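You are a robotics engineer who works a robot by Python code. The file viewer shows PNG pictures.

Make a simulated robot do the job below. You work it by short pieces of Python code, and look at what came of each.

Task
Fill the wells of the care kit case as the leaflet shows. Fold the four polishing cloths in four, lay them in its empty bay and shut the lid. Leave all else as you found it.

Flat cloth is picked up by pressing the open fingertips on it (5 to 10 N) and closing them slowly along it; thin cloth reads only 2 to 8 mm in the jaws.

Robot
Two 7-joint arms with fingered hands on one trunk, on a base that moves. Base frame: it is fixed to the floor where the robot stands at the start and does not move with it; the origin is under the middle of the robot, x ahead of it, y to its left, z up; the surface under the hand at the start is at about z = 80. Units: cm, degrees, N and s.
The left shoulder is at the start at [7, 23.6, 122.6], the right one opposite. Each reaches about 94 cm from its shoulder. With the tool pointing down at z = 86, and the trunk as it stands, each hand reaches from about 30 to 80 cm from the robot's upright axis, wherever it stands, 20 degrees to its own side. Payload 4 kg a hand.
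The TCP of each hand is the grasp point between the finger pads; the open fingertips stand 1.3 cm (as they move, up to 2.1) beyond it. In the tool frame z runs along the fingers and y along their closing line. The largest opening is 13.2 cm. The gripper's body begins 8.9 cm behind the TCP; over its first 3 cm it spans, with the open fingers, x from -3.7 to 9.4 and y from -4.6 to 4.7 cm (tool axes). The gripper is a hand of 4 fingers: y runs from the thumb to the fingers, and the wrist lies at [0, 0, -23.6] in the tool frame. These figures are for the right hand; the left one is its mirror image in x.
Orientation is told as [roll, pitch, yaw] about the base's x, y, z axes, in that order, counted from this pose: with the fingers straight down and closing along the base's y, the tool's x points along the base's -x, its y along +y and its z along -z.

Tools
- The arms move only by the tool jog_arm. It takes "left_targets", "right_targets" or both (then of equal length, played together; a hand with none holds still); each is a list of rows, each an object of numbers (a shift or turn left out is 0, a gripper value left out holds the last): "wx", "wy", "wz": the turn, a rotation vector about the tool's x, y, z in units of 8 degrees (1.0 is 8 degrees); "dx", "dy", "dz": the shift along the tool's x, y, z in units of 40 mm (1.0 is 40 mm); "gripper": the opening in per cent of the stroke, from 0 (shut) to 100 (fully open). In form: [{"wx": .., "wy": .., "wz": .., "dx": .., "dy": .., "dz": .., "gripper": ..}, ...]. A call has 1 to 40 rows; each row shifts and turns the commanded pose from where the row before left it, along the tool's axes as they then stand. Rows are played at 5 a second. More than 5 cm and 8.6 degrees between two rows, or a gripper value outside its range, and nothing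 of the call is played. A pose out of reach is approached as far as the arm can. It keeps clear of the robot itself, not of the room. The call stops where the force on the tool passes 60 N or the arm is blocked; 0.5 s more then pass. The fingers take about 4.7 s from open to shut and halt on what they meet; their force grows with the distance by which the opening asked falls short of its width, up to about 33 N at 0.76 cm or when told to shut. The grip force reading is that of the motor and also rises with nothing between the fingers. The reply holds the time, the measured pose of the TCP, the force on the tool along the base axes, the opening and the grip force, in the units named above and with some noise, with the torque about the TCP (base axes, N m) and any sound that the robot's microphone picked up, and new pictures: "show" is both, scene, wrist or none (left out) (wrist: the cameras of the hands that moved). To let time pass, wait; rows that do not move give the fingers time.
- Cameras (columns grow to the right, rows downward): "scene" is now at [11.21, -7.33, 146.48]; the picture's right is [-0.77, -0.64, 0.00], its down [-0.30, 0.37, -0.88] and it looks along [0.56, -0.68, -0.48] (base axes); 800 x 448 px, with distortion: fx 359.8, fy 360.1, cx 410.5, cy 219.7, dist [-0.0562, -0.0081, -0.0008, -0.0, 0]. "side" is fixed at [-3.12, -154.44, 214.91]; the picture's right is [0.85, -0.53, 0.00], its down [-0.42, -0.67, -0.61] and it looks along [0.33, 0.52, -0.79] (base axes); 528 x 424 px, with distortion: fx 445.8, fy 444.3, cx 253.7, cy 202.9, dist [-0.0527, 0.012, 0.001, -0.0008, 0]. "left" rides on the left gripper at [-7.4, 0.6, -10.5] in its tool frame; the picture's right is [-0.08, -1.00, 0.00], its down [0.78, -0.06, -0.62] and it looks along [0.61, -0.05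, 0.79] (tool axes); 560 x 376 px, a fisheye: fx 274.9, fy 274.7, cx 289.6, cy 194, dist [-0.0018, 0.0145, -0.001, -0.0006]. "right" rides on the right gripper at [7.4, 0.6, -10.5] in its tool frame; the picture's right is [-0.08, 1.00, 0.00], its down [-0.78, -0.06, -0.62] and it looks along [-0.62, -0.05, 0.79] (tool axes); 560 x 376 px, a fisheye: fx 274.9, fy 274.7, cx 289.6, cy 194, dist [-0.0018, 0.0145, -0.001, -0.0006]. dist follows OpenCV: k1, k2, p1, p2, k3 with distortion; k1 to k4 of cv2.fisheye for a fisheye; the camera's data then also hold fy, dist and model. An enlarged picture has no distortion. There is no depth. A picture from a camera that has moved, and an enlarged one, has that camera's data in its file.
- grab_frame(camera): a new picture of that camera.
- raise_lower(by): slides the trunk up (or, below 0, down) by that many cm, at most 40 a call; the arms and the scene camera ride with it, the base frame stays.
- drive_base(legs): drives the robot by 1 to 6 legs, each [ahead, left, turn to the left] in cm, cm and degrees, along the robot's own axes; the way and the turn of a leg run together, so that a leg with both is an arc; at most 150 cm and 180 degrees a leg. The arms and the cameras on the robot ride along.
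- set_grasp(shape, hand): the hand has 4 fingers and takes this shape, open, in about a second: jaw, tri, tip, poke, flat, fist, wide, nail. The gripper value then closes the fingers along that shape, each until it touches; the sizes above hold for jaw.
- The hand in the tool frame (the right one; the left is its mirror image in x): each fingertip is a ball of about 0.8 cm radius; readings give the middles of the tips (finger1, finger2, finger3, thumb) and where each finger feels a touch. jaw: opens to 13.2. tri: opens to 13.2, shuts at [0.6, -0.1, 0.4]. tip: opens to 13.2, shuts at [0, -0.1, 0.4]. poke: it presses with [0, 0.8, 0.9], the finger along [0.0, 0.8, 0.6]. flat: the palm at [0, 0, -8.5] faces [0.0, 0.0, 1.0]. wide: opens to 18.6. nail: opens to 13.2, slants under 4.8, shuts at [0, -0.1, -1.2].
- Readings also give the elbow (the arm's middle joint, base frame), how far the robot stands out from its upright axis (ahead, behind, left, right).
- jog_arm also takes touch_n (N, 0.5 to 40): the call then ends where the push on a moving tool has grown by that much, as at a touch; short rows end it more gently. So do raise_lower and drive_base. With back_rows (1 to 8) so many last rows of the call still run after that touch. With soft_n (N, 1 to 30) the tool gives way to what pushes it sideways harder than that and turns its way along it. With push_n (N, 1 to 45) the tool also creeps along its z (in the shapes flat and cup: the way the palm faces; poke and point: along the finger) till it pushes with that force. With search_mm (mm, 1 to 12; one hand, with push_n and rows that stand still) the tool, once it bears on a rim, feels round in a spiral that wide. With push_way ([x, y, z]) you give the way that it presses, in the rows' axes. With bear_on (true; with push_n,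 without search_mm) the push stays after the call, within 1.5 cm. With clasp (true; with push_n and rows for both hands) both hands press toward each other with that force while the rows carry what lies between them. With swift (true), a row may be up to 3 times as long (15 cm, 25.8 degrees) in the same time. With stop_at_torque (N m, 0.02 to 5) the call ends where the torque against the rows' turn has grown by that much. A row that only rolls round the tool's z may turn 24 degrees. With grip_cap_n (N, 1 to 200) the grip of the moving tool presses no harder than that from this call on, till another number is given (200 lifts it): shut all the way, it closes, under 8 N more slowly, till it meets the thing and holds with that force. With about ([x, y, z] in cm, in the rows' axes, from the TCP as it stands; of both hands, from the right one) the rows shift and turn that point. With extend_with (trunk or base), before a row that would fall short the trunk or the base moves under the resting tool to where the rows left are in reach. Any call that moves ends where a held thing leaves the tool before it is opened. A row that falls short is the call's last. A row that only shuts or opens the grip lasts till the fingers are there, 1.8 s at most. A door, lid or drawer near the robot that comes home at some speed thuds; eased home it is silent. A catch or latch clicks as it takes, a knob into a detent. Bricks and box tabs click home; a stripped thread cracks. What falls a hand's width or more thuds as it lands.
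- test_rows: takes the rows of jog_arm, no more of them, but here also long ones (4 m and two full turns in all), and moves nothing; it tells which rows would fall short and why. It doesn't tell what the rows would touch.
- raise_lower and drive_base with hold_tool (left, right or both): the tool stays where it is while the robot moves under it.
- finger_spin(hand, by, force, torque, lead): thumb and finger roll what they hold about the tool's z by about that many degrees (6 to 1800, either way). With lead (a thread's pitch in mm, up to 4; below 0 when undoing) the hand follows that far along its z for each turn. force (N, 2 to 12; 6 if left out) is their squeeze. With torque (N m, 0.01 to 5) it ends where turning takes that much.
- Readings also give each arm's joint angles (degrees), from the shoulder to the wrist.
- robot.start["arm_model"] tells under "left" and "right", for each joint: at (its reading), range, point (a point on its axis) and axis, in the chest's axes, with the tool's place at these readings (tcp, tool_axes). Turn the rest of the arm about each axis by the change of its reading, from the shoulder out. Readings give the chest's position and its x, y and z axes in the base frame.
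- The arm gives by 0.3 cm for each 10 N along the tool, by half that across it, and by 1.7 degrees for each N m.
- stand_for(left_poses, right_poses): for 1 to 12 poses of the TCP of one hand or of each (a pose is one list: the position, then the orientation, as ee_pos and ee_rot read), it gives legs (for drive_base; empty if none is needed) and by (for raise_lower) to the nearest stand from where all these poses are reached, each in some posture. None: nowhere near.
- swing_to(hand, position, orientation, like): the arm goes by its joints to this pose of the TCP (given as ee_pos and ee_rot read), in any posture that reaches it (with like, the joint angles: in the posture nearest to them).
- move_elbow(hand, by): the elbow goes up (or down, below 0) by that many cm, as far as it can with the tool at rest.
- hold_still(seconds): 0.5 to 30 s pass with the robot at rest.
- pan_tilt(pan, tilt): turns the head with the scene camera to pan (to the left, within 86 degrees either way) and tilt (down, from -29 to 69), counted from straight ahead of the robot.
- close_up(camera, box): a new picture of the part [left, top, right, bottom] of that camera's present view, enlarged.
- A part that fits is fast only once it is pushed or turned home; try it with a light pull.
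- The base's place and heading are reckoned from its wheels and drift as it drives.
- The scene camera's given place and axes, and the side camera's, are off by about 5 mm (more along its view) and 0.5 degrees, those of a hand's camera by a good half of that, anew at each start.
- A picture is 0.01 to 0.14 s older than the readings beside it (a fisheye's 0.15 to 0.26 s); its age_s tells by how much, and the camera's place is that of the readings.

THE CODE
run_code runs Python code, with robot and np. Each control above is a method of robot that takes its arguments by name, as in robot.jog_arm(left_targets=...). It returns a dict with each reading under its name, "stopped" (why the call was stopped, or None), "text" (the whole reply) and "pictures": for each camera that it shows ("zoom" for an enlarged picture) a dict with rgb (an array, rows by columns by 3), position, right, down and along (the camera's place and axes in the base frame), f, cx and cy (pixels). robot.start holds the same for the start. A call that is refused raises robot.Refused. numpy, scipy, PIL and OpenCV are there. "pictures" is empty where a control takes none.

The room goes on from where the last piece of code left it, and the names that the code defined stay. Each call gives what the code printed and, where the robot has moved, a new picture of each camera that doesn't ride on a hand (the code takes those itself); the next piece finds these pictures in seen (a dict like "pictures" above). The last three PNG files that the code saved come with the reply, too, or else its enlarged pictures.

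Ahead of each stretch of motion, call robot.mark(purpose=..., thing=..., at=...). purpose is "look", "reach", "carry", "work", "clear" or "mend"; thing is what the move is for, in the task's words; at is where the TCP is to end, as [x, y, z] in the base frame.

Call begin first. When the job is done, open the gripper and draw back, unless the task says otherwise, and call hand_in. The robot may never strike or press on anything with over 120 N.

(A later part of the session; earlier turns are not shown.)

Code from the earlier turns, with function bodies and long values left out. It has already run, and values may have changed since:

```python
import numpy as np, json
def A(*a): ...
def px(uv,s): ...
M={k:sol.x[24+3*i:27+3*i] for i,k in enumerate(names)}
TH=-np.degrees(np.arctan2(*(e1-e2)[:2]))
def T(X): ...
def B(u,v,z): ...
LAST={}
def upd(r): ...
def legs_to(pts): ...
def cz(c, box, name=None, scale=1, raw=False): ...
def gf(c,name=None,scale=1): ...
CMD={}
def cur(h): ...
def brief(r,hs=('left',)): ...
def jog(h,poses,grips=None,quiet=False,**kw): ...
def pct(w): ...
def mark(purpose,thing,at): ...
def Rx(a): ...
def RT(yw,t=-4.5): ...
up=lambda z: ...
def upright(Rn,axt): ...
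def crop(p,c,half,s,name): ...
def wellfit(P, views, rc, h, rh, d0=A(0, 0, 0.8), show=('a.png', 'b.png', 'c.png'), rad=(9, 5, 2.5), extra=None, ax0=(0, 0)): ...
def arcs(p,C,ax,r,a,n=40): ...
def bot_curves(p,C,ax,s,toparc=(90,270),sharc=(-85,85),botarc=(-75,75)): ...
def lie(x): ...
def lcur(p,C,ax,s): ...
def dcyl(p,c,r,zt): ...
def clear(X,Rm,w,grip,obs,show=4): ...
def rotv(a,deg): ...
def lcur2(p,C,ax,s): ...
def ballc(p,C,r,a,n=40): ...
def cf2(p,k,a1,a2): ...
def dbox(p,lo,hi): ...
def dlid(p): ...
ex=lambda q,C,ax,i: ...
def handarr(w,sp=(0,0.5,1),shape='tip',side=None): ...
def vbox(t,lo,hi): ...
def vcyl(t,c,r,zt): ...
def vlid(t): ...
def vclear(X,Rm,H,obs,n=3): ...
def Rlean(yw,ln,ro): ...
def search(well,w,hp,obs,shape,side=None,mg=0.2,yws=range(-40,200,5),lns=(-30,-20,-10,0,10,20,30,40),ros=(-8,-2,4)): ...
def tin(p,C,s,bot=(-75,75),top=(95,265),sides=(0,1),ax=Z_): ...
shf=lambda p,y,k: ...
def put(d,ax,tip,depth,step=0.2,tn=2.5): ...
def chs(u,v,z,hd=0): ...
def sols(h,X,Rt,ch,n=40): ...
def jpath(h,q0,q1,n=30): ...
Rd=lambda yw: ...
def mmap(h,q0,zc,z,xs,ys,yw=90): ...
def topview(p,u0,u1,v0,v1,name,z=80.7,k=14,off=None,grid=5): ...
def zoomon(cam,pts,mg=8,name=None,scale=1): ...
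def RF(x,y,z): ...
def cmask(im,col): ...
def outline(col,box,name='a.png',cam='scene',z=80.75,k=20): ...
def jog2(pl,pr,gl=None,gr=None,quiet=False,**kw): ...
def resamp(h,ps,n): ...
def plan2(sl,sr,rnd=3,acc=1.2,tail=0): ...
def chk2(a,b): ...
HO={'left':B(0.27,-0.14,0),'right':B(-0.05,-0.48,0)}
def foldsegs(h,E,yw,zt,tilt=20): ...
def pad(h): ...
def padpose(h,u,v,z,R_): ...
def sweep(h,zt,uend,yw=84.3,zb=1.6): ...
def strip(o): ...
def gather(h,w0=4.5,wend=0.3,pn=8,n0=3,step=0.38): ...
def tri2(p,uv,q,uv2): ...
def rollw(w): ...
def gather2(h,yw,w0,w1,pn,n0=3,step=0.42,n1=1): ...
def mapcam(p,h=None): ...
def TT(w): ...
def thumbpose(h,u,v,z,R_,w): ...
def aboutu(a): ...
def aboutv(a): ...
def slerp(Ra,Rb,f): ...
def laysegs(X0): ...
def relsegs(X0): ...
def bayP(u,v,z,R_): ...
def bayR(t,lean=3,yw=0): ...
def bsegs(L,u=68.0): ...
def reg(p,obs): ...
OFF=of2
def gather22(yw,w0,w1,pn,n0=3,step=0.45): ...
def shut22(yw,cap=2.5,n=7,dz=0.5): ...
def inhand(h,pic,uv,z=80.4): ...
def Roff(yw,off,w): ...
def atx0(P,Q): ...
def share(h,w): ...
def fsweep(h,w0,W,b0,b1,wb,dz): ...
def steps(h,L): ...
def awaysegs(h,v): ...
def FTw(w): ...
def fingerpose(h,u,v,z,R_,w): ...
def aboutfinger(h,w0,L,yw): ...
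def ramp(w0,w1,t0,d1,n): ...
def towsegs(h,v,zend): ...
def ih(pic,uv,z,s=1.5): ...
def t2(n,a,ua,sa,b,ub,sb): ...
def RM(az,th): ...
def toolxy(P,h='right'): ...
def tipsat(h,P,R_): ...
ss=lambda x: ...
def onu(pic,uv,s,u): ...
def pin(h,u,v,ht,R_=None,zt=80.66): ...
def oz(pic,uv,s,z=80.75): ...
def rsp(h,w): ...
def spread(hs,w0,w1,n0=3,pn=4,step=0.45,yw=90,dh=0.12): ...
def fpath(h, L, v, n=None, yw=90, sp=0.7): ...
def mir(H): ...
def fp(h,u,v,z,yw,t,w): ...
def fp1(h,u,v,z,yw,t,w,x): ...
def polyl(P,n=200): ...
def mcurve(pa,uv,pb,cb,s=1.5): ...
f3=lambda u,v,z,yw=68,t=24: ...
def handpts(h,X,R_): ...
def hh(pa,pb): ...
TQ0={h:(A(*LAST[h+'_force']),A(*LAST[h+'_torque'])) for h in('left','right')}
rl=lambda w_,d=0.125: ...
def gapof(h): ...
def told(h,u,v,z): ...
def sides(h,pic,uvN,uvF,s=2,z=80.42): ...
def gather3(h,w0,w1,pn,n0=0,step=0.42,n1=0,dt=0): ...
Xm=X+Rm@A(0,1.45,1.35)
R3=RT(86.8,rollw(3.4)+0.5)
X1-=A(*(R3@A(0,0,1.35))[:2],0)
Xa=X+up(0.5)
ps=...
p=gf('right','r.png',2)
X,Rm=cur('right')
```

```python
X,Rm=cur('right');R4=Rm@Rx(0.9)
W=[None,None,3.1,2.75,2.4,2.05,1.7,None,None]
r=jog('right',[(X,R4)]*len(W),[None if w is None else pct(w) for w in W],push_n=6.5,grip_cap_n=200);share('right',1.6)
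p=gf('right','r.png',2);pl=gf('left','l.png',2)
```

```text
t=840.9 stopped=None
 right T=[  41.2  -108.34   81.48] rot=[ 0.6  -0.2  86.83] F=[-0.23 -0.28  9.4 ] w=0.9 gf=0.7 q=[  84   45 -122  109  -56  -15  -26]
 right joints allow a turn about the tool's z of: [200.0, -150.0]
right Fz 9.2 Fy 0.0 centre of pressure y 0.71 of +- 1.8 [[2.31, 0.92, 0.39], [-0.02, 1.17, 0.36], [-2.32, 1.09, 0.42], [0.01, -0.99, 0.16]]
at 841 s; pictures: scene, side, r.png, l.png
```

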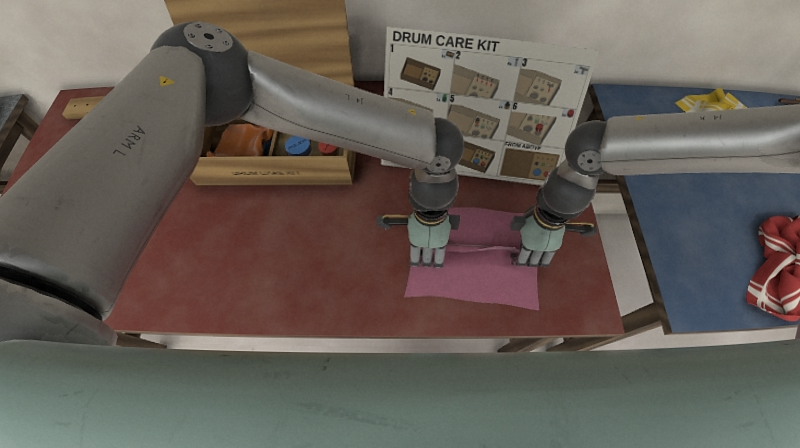

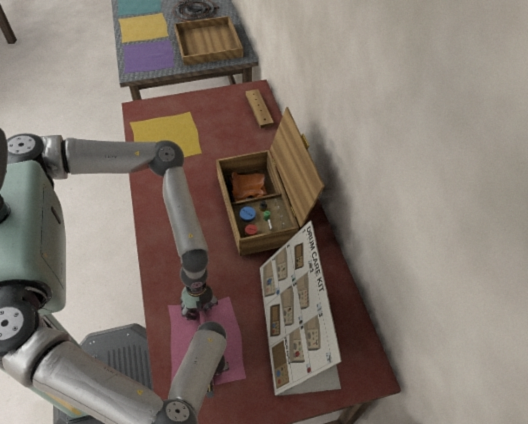

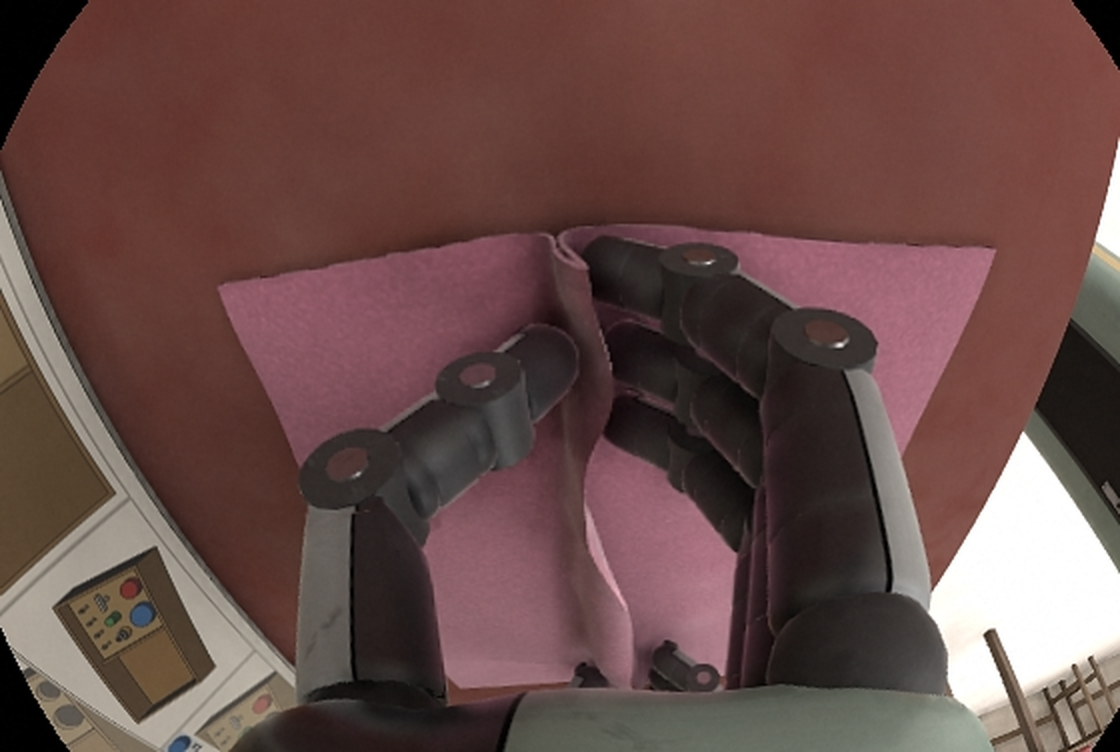

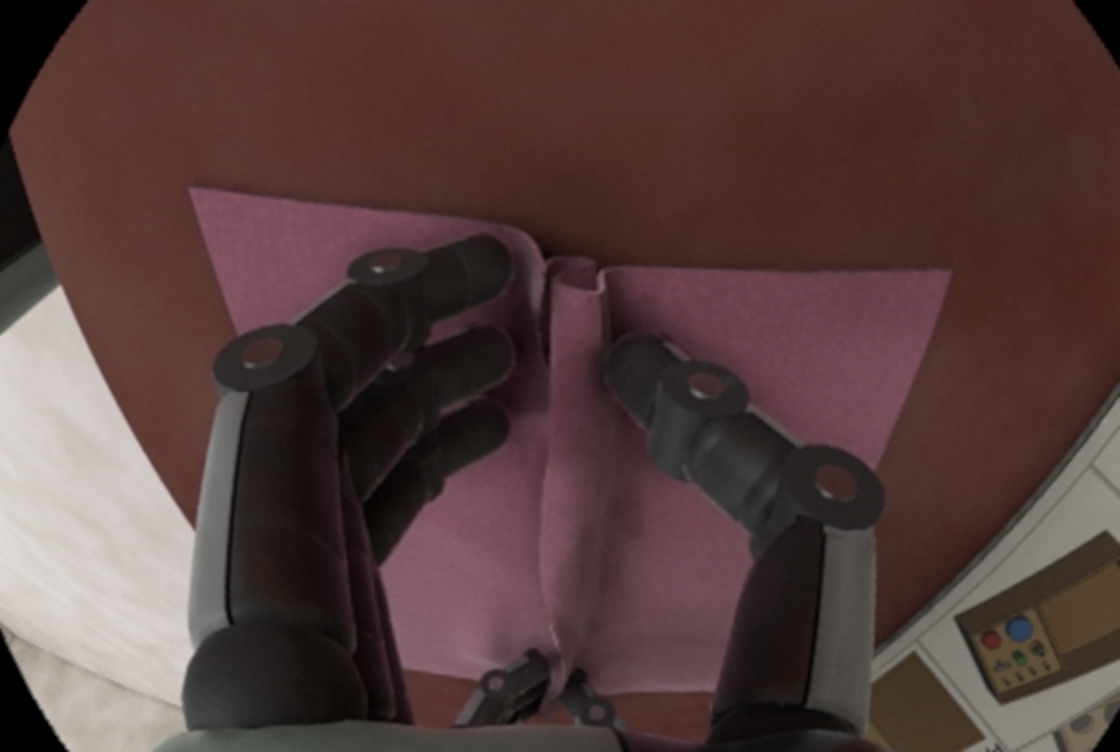

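```python
sides('right',p,(996,249),(218,286));sides('left',pl,(189,186),(951,270))
z2=cz('right',[240,90,350,200],'rz.png')
z3=zoomon('scene',[B(28,-80,80.7),B(55,-112,80.7),B(28,-112,80.7),B(55,-80,80.7)],name='sz.png')
```

```text
right near (tool x,y,z) [ 2.37 12.06  1.18] far [ 3.11 -9.67  0.95] centre y 1.2 len 21.74
left near (tool x,y,z) [-4.16 10.04  1.46] far [-3.51 -9.9   1.04] centre y 0.07 len 19.96
at 841 s; pictures: rz.png, sz.png
```

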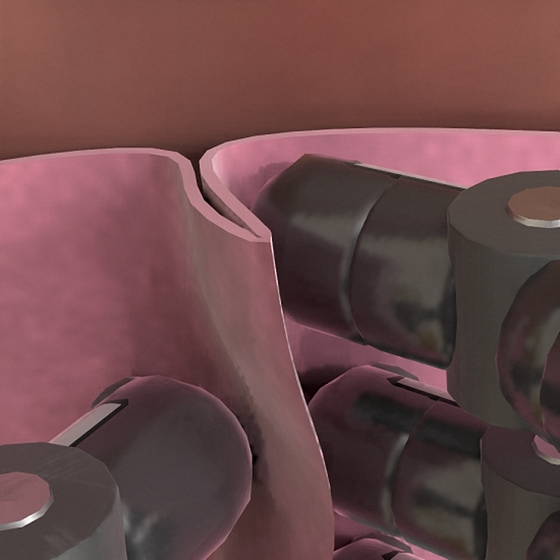

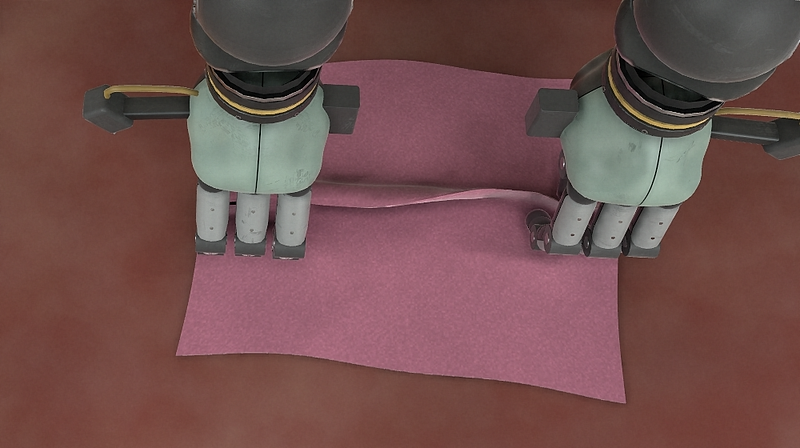

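```python
Xl,Rl=cur('left');Xr,Rr=cur('right')
mark('work','pink polishing cloth',Xl+up(.4))
zl=(0.12,0.25,0.36,0.4,0.4,0.4,0.4,0.4,0.4);zr=(0.15,0.3,0.45,0.55,0.55,0.55,0.55,0.55,0.55)
a=[(Xl+up(z),Rl) for z in zl];b=[(Xr+up(z),Rr@Rx(-0.8)) for z in zr]
r=jog2(a,b,[pct(2.1),pct(1.7),pct(1.3),pct(0.8),0,0,0,0,0],[pct(0.8),0,0,0,0,0,0,0,0],grip_cap_n=5)
print(gapof('left'),gapof('right'),LAST['left_fingertips'],LAST['right_fingertips'])
pl=gf('left','l.png',2);p=gf('right','r.png',2)
```

```text
t=843.5 stopped=None
 left T=[ 41.92 -87.86  81.87] rot=[ 1.3   0.2  86.73] F=[-0.57 -0.18  0.3 ] w=1.44 gf=4.8 q=[  83    0 -118   88  -61   -5   -5]
 right T=[  41.25 -108.4    81.76] rot=[ 1.1  -0.3  86.83] F=[0.   0.32 1.1 ] w=0.0 gf=5.2 q=[  84   45 -122  109  -57  -14  -26]
 left joints allow a turn about the tool's z of: [180.0, -190.0]
 right joints allow a turn about the tool's z of: [200.0, -150.0]
1.04 0.13 [[-2.24, 1.58, 0.5], [0.02, 1.4, 0.53], [2.29, 1.38, 0.4], [-0.01, -1.22, 0.2]] [[2.3, -0.09, 0.46], [0.02, 1.01, 0.71], [-2.3, -0.11, 0.45], [0.09, -0.69, 0.4]]
at 844 s; pictures: scene, side, l.png, r.png
```

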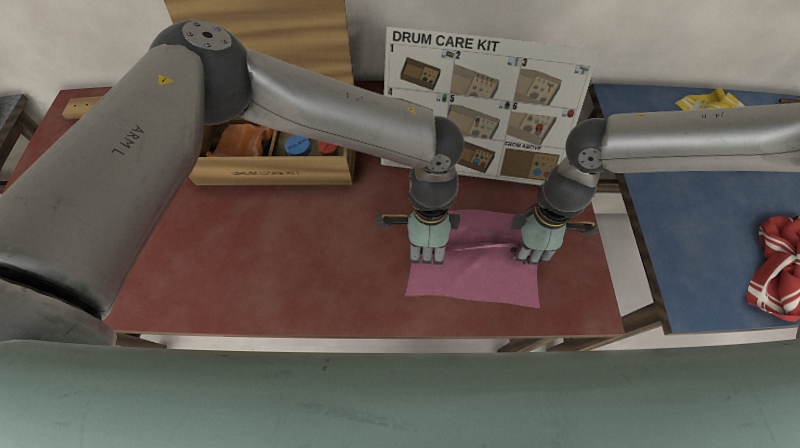

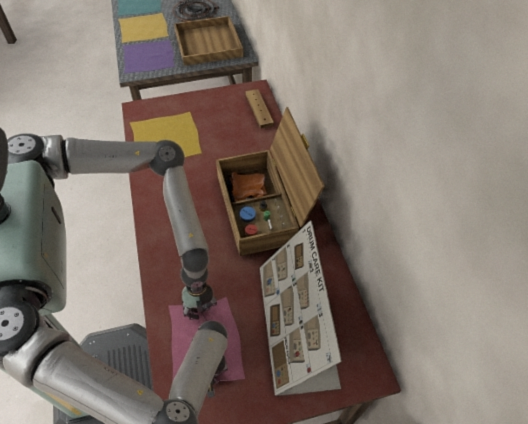

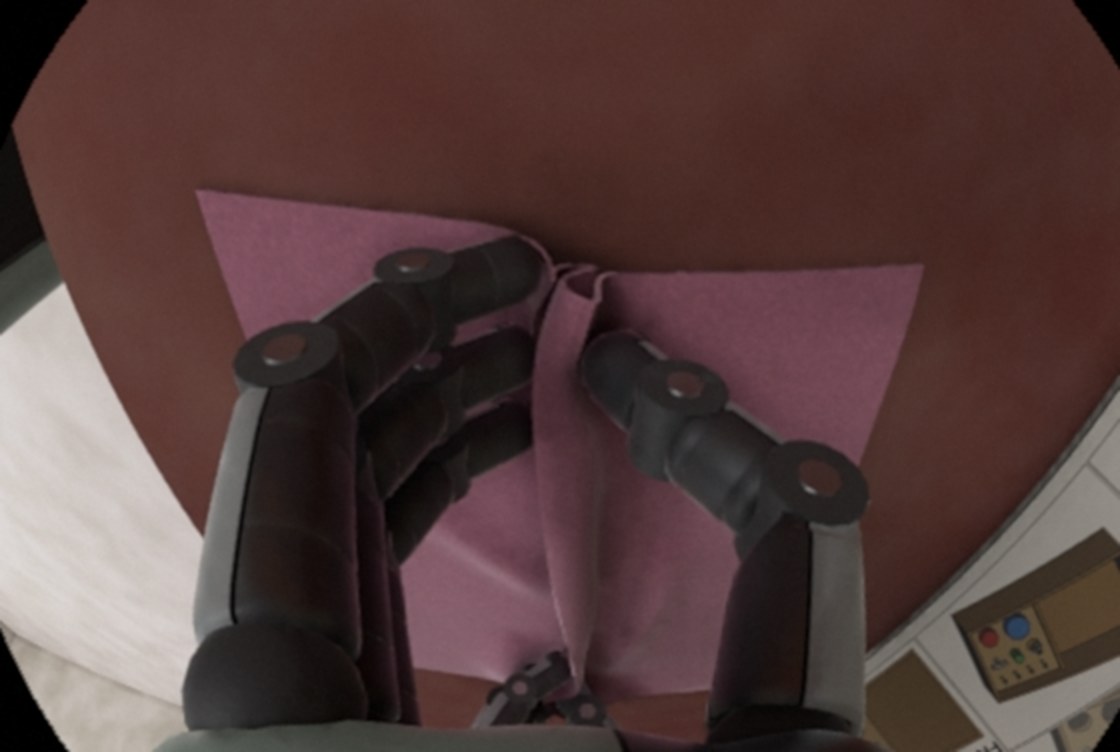

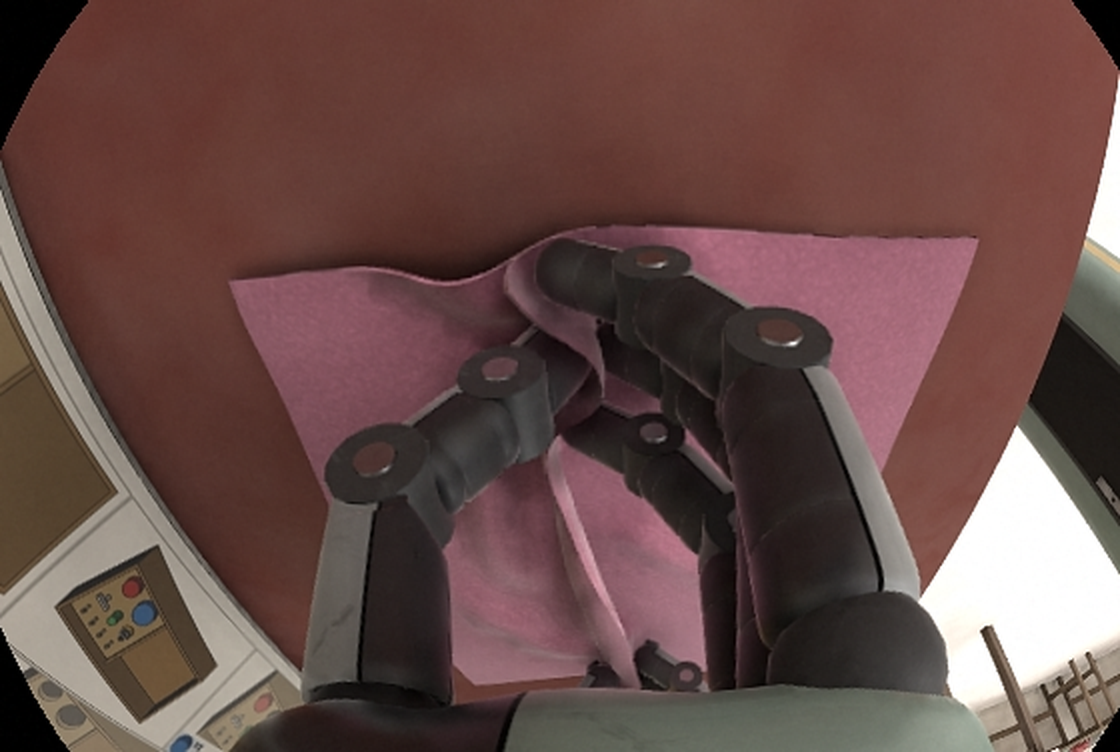

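```python
Xl,Rl=cur('left');Xr,Rr=cur('right')
mark('work','pink polishing cloth',Xl+up(17))
zs=(0.1,0.25,0.45,0.7,1.0,1.4,1.8,2.2)
r=jog2([(Xl+up(z),Rl) for z in zs],[(Xr+up(z),Rr) for z in zs])
print(gapof('left'),gapof('right'),LAST['left_fingertips'],LAST['right_fingertips'])
pl=gf('left','l.png',2);p=gf('right','r.png',2);z=cz('left',[225,100,335,210],'lz.png')
```

```text
t=846.1 stopped=None
 left T=[ 41.87 -87.87  84.16] rot=[ 1.3   0.2  86.83] F=[-0.32 -0.31  0.3 ] w=0.77 gf=5.2 q=[  85    1 -117   91  -63   -5   -3]
 right T=[  41.29 -108.4    84.  ] rot=[ 1.1  -0.3  86.83] F=[-0.21  0.67  0.  ] w=0.0 gf=5.1 q=[  87   46 -121  112  -60  -13  -24]
 left joints allow a turn about the tool's z of: [190.0, -180.0]
 right joints allow a turn about the tool's z of: [200.0, -150.0]
0.39 0.1 [[-2.33, 0.99, 0.34], [0.0, 1.09, 0.33], [2.37, 1.0, 0.4], [-0.05, -0.9, 0.23]] [[2.3, -0.09, 0.46], [0.02, 1.08, 0.7], [-2.3, -0.11, 0.45], [-0.01, -0.59, 0.41]]
at 846 s; pictures: scene, side, l.png, r.png, lz.png
```

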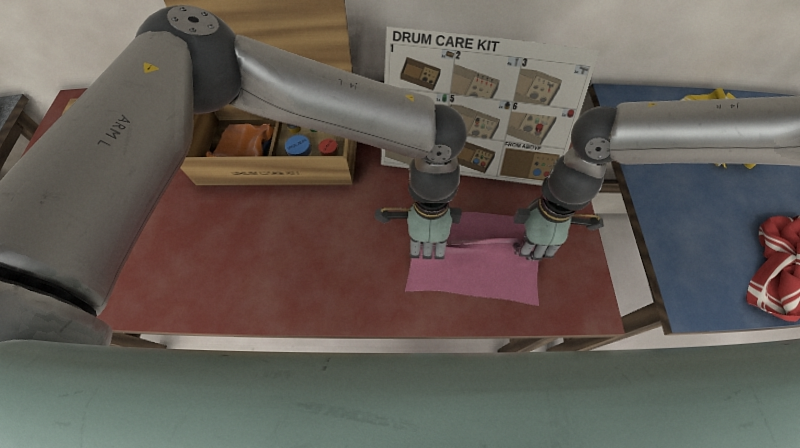

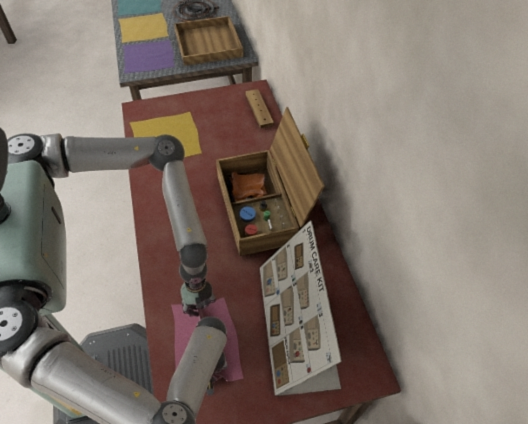

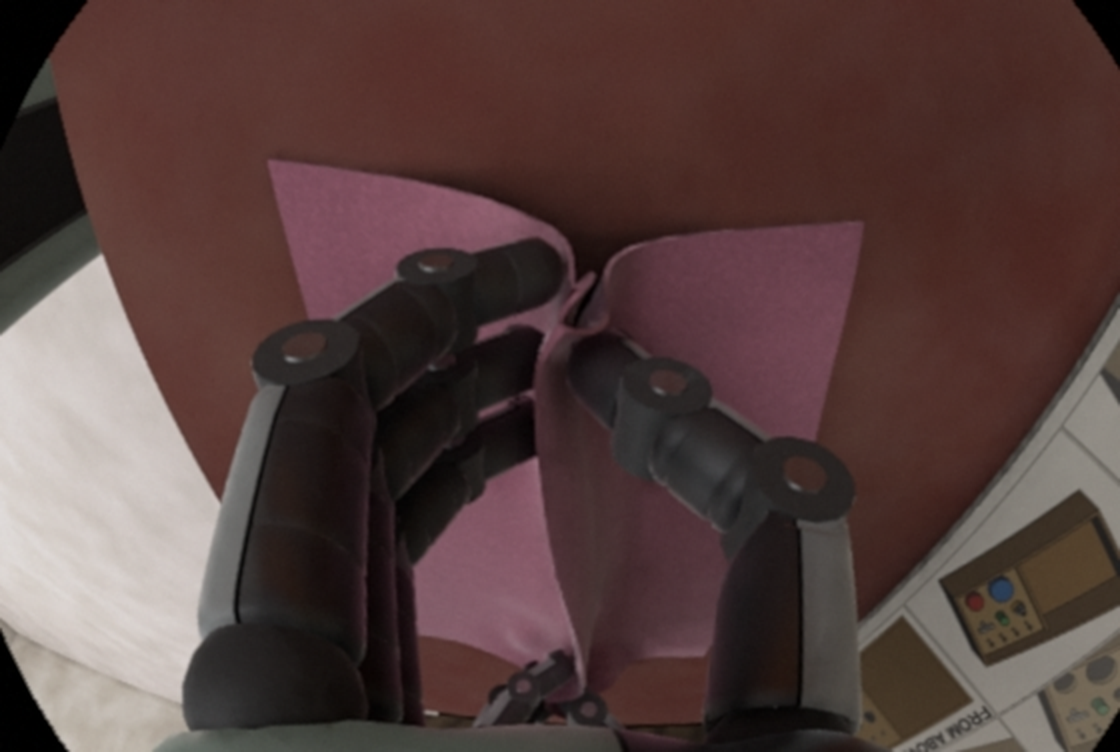

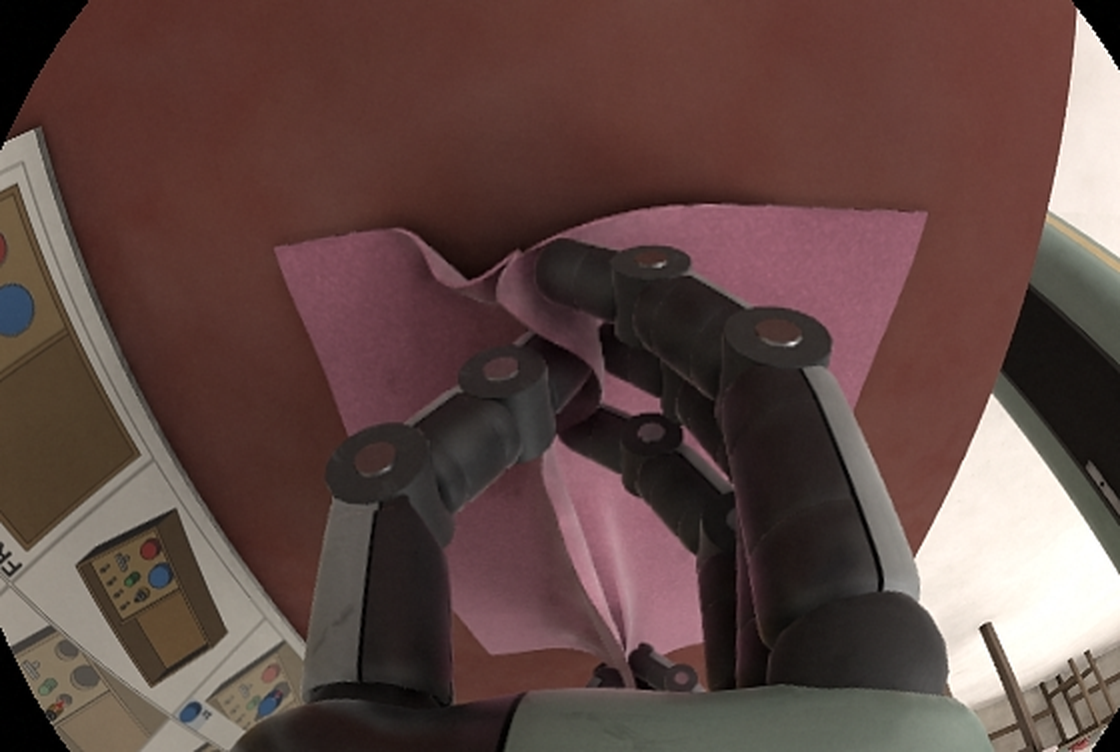

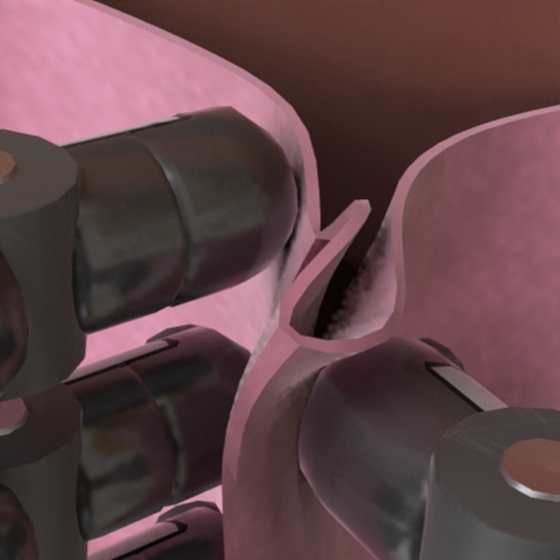

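```python
Xl,Rl=cur('left');Xr,Rr=cur('right');R9=RT(90,0)
EL=pin('left',41.3,-70.2,16.0,R9);ER=pin('right',41.3,-90.4,16.9,R9)
mark('carry','pink polishing cloth',EL)
a,b=plan2([(Xl+up(11),Rl,1.3),(EL,R9,1.9)],[(Xr+up(11.7),Rr,1.35),(ER,R9,1.9)],rnd=4,acc=0.35,tail=1)
print(len(a),chk2(a,b),[round(np.linalg.norm(x[0]-y[0]),1) for x,y in zip(a,b)])
r=jog2(a,b);print(gapof('left'),gapof('right'))
pl=gf('left','l.png',2);p=gf('right','r.png',2)
```

```text
23 True [np.float64(20.5), np.float64(20.5), np.float64(20.5), np.float64(20.5), np.float64(20.5), np.float64(20.5), np.float64(20.5), np.float64(20.5), np.float64(20.6), np.float64(20.6), np.float64(20.6), np.float64(20.7), np.float64(20.7), np.float64(20.7), np.float64(20.7), np.float64(20.7), np.float64(20.6), np.float64(20.6), np.float64(20.6), np.float64(20.6), np.float64(20.6), np.float64(20.6), np.float64(20.6)]
t=851.7 stopped=None
 left T=[ 41.6  -71.2   96.74] rot=[ 0.4  -0.3  90.03] F=[-0.63  0.01  0.  ] w=0.77 gf=5.2 q=[ 104   30 -116  121  -68    1   -2]
 right T=[ 41.28 -91.66  97.4 ] rot=[-0.2   0.2  89.93] F=[-0.44  0.07  0.3 ] w=0.0 gf=5.0 q=[ 101   22 -111  118  -71    1    4]
 left joints allow a turn about the tool's z of: [180.0, -170.0]
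 right joints allow a turn about the tool's z of: [170.0, -180.0]
0.39 0.1
at 852 s; pictures: scene, side, l.png, r.png
```

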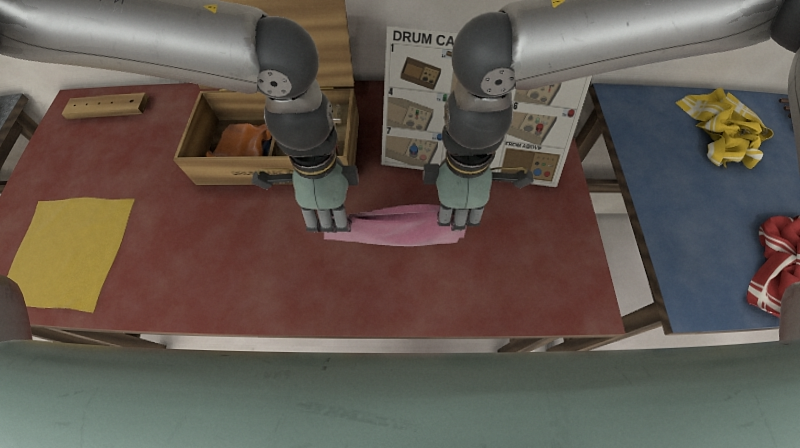

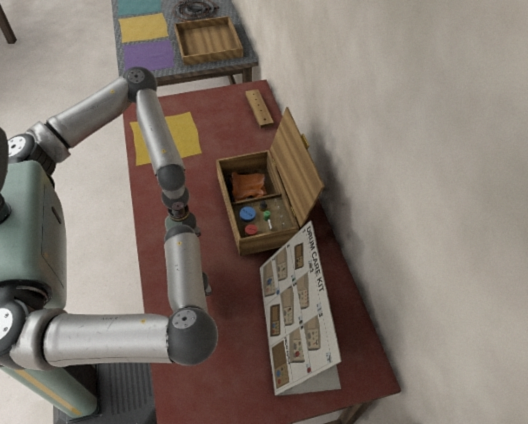

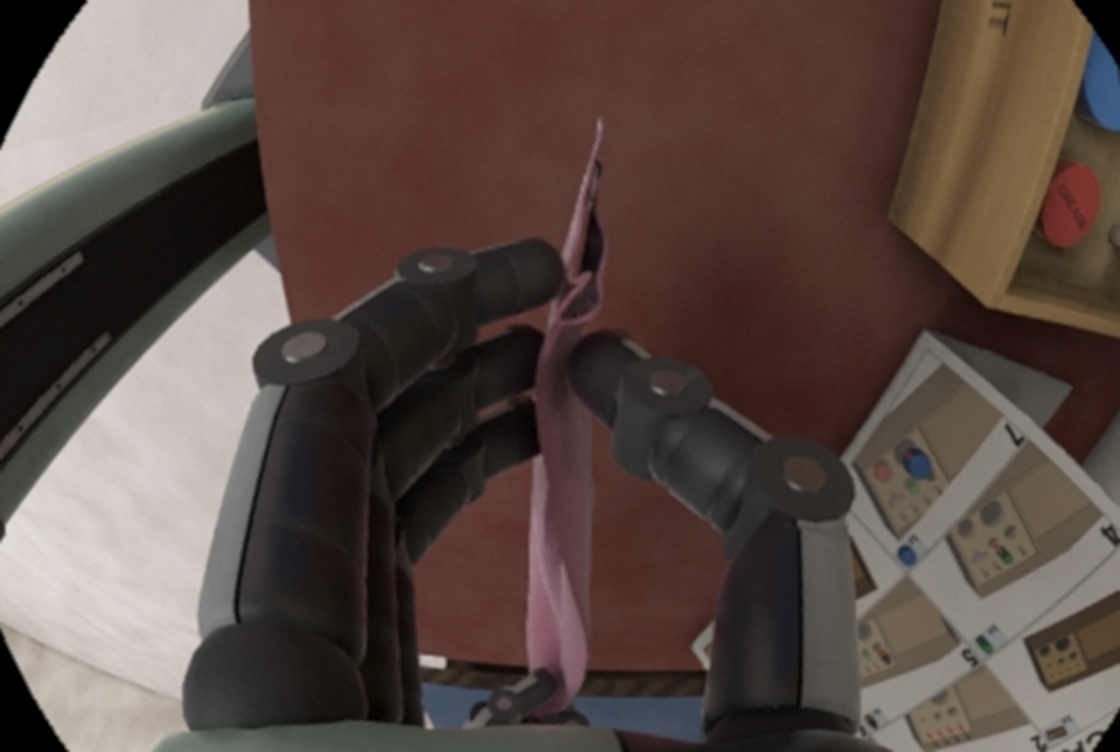

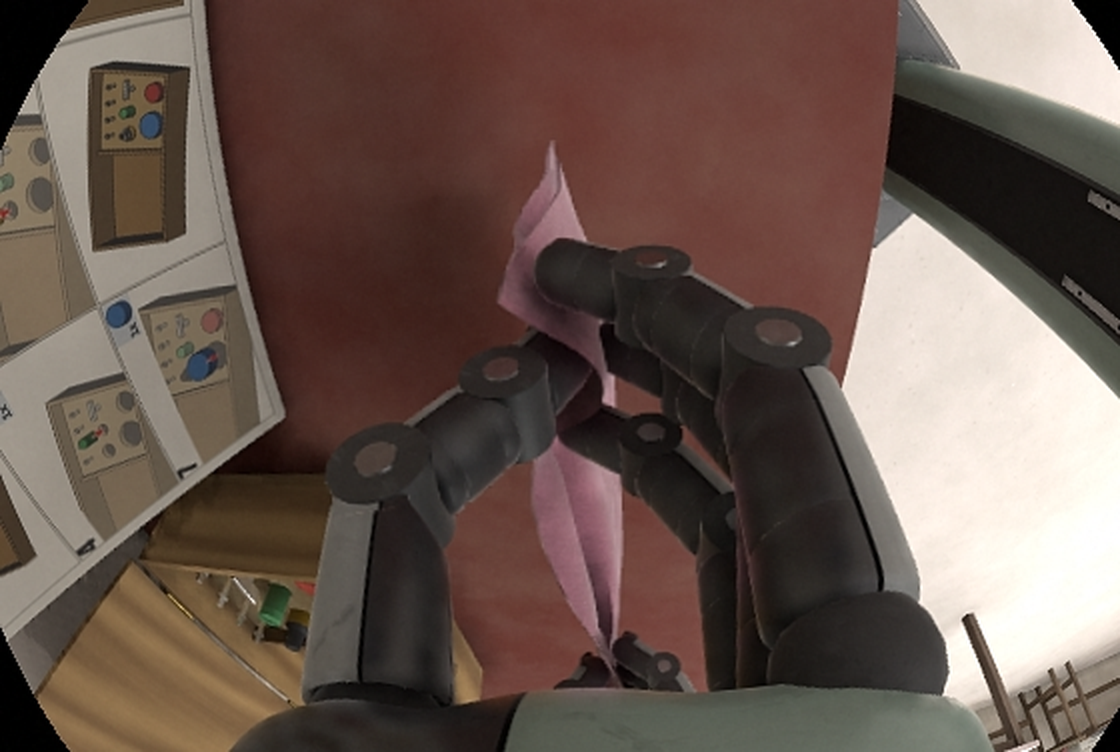

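```python
mark('carry','pink polishing cloth',cur('left')[0]+B(0,31.5,0))
tgp=B(-0.15,-52.5,0);lg=legs_to([(tgp[0],tgp[1],TH)]);print(lg)
r=upd(robot.drive_base(legs=lg));CMD.clear();brief(r,('left','right'));print(gapof('left'),gapof('right'),T(A(*LAST['robot x, y, heading'][:2],0)))
print({k:T(A(*v)) for k,v in M.items() if k[:2] in('FL','FR','BL','BR')})
pc=zoomon('scene',[B(u,v,z) for u in(58,80) for v in(-30,-71) for z in(80.7,91)],name='sz.png')
pl=gf('left','l.png',2)
```

```text
[[-0.061645696990224326, 31.48735109588304, 0.06973958057356455]]
t=853.8 stopped=None
 left T=[ 41.66 -39.1   96.75] rot=[ 0.4  -0.1  90.13] F=[-0.66  0.42  0.7 ] w=0.77 gf=5.3 q=[ 104   30 -116  121  -68    1   -2]
 right T=[ 41.37 -59.57  97.51] rot=[-0.2   0.4  90.03] F=[-0.22  0.35  0.4 ] w=0.0 gf=5.0 q=[ 101   22 -111  118  -71    1    4]
0.39 0.1 [ -0.38 -52.1    0.  ]
{'FL top': array([ 58.94, -31.48,  90.49]), 'FR top': array([ 58.81, -69.32,  90.33]), 'BL top': array([ 79.63, -31.46,  90.54]), 'BR top': array([ 79.61, -69.31,  90.49]), 'FR bot': array([ 58.8 , -69.2 ,  80.68]), 'FL bot': array([ 58.8 , -31.49,  80.66])}
at 854 s; pictures: scene, side, sz.png, l.png
```

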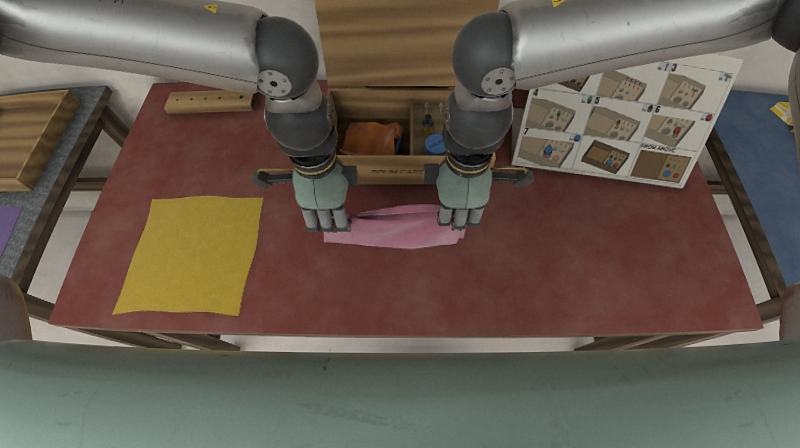

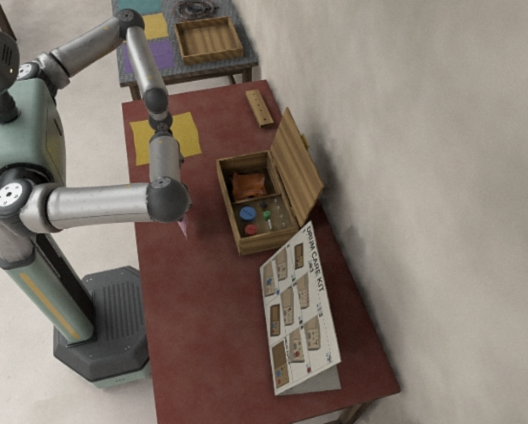

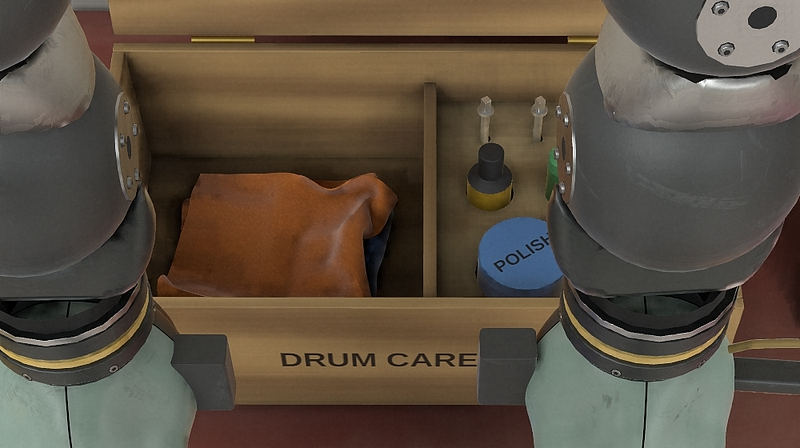

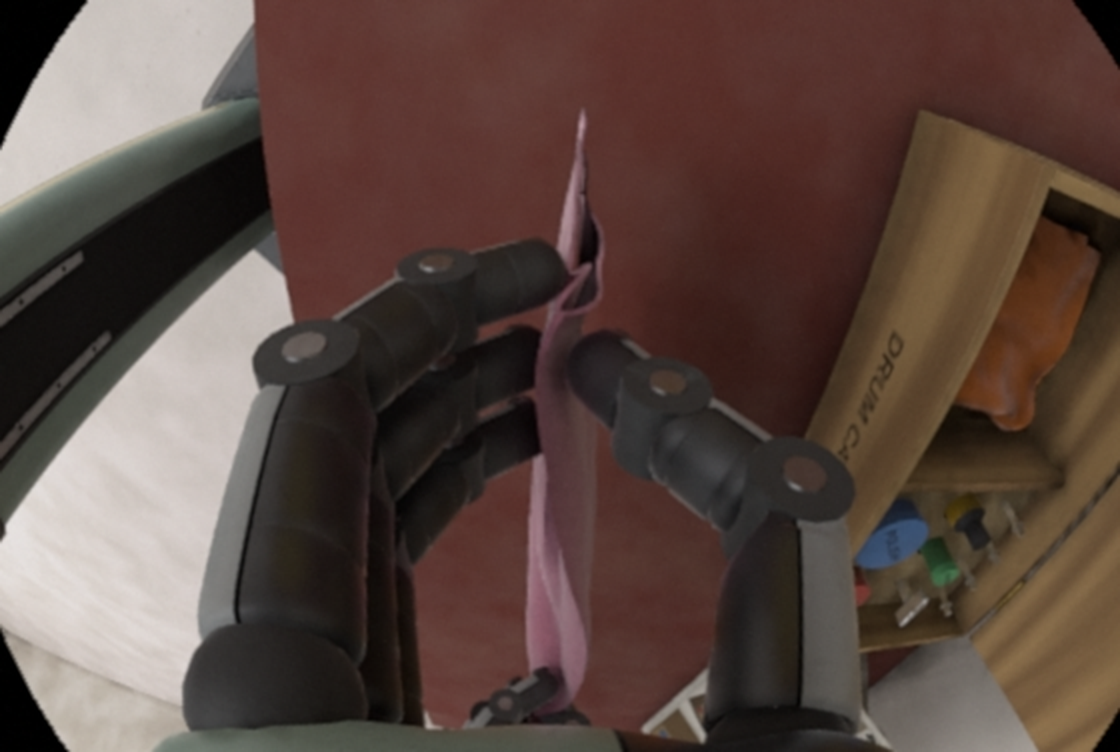

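```python
q=dict(pl);q['position']=np.array(pl['position'])-(HO['left']-up(0.35))
o1=reg(q,{'FL bot':px((922,111),2),'FL top':px((1058,166),2)});o2=reg(pc,{'BL top':(112,44)});print(T(o1),T(o2),T(OFF))
```

```text
FL bot [ 58.8  -31.49  80.66] [ 0.34 -0.9   0.  ]
FL top [ 58.94 -31.48  90.49] [ 0.93 -0.65  0.  ]
BL top [ 79.63 -31.46  90.54] [ 0.2  -0.78  0.  ]
[ 0.64 -0.77  0.  ] [ 0.2  -0.78  0.  ] [-0.02 -0.84  0.  ]
at 854 s; pictures: none, as the robot has not moved
```

```python
OFF=B(0.22,-0.82,0)
vl,vr=-38.1,-58.35
sl=[(pin('left',u,vl,ht,RT(90,t)),RT(90,t),s) for u,ht,t,s in((47.2,13.6,0,1.2),(44.2,10.3,3,1.2),(36.5,3.2,14,1.2),(34.5,1.35,18,0.9))]
sr=[(pin('right',u,vr,ht,RT(90,t)),RT(90,t),s) for u,ht,t,s in((47.2,14.7,0,1.2),(44.2,11.6,3,1.2),(35.4,3.3,14,1.35),(33.4,1.35,18,0.9))]
a,b=plan2(sl,sr,rnd=1.5,acc=0.5,tail=1)
print(len(a),chk2(a,b));print(np.array([[*T(x[0])[[0,2]],*T(y[0])[[0,2]],np.linalg.norm(x[0]-y[0])] for x,y in zip(a,b)]).round(1))
```

```text
24 True
[[42.  96.6 41.7 97.4 20.5]
 [42.8 96.3 42.6 97.1 20.5]
 [43.9 95.9 43.7 96.8 20.5]
 [45.  95.5 44.8 96.4 20.6]
 [46.1 95.  46.  96.  20.6]
 [47.  94.6 46.7 95.6 20.6]
 [47.  93.9 46.6 94.9 20.6]
 [46.4 93.1 45.9 94.1 20.6]
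 [45.6 92.2 45.1 93.2 20.6]
 [44.8 91.4 44.2 92.4 20.6]
 [44.  90.5 43.3 91.5 20.6]
 [43.1 89.7 42.3 90.6 20.6]
 [42.2 88.9 41.3 89.6 20.6]
 [41.4 88.1 40.4 88.7 20.6]
 [40.5 87.4 39.4 87.8 20.6]
 [39.6 86.6 38.4 86.9 20.6]
 [38.7 85.8 37.4 86.  20.6]
 [37.9 85.  36.5 85.1 20.6]
 [37.  84.2 35.6 84.3 20.6]
 [36.4 83.6 34.9 83.6 20.6]
 [35.7 83.  34.3 83.  20.6]
 [35.1 82.4 33.7 82.5 20.6]
 [34.8 82.2 33.4 82.2 20.6]
 [34.8 82.2 33.4 82.2 20.6]]
at 857 s; pictures: scene, side
```

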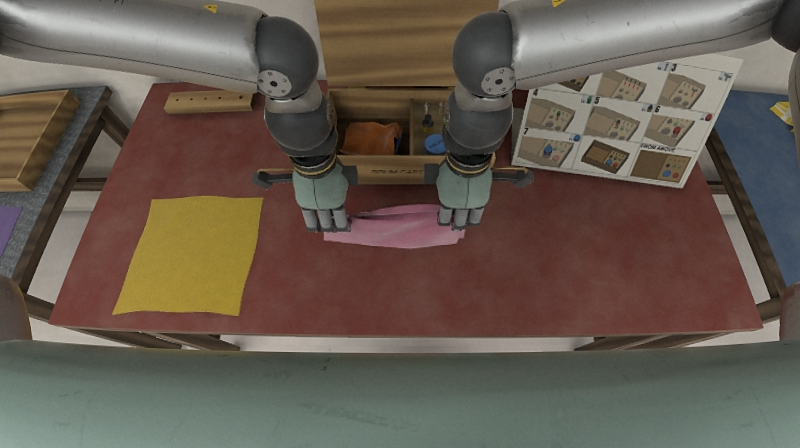

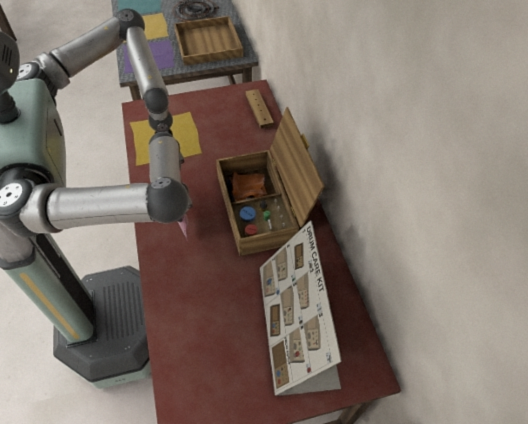

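```python
mark('work','pink polishing cloth',a[-1][0])
r=jog2(a,b);print(gapof('left'),gapof('right'))
pl=gf('left','l.png',2);p=gf('right','r.png',2)
z3=zoomon('scene',[B(28,-32,80.7),B(50,-66,80.7),B(28,-66,80.7),B(50,-32,80.7)],name='sz.png')
```

```text
t=862.5 stopped=None
 left T=[ 34.79 -39.28  82.18] rot=[-18.2    0.    90.13] F=[-0.22  0.03  0.7 ] w=0.74 gf=4.4 q=[  80   25 -128  126  -62  -50    8]
 right T=[ 33.4  -59.78  82.14] rot=[-18.2    0.    90.13] F=[-0.16  0.16  0.5 ] w=0.0 gf=5.5 q=[  80   10 -128  123  -68  -46   23]
 left joints allow a turn about the tool's z of: [190.0, -170.0]
 right joints allow a turn about the tool's z of: [150.0, -200.0]
0.39 0.1
at 863 s; pictures: scene, side, l.png, r.png, sz.png
```

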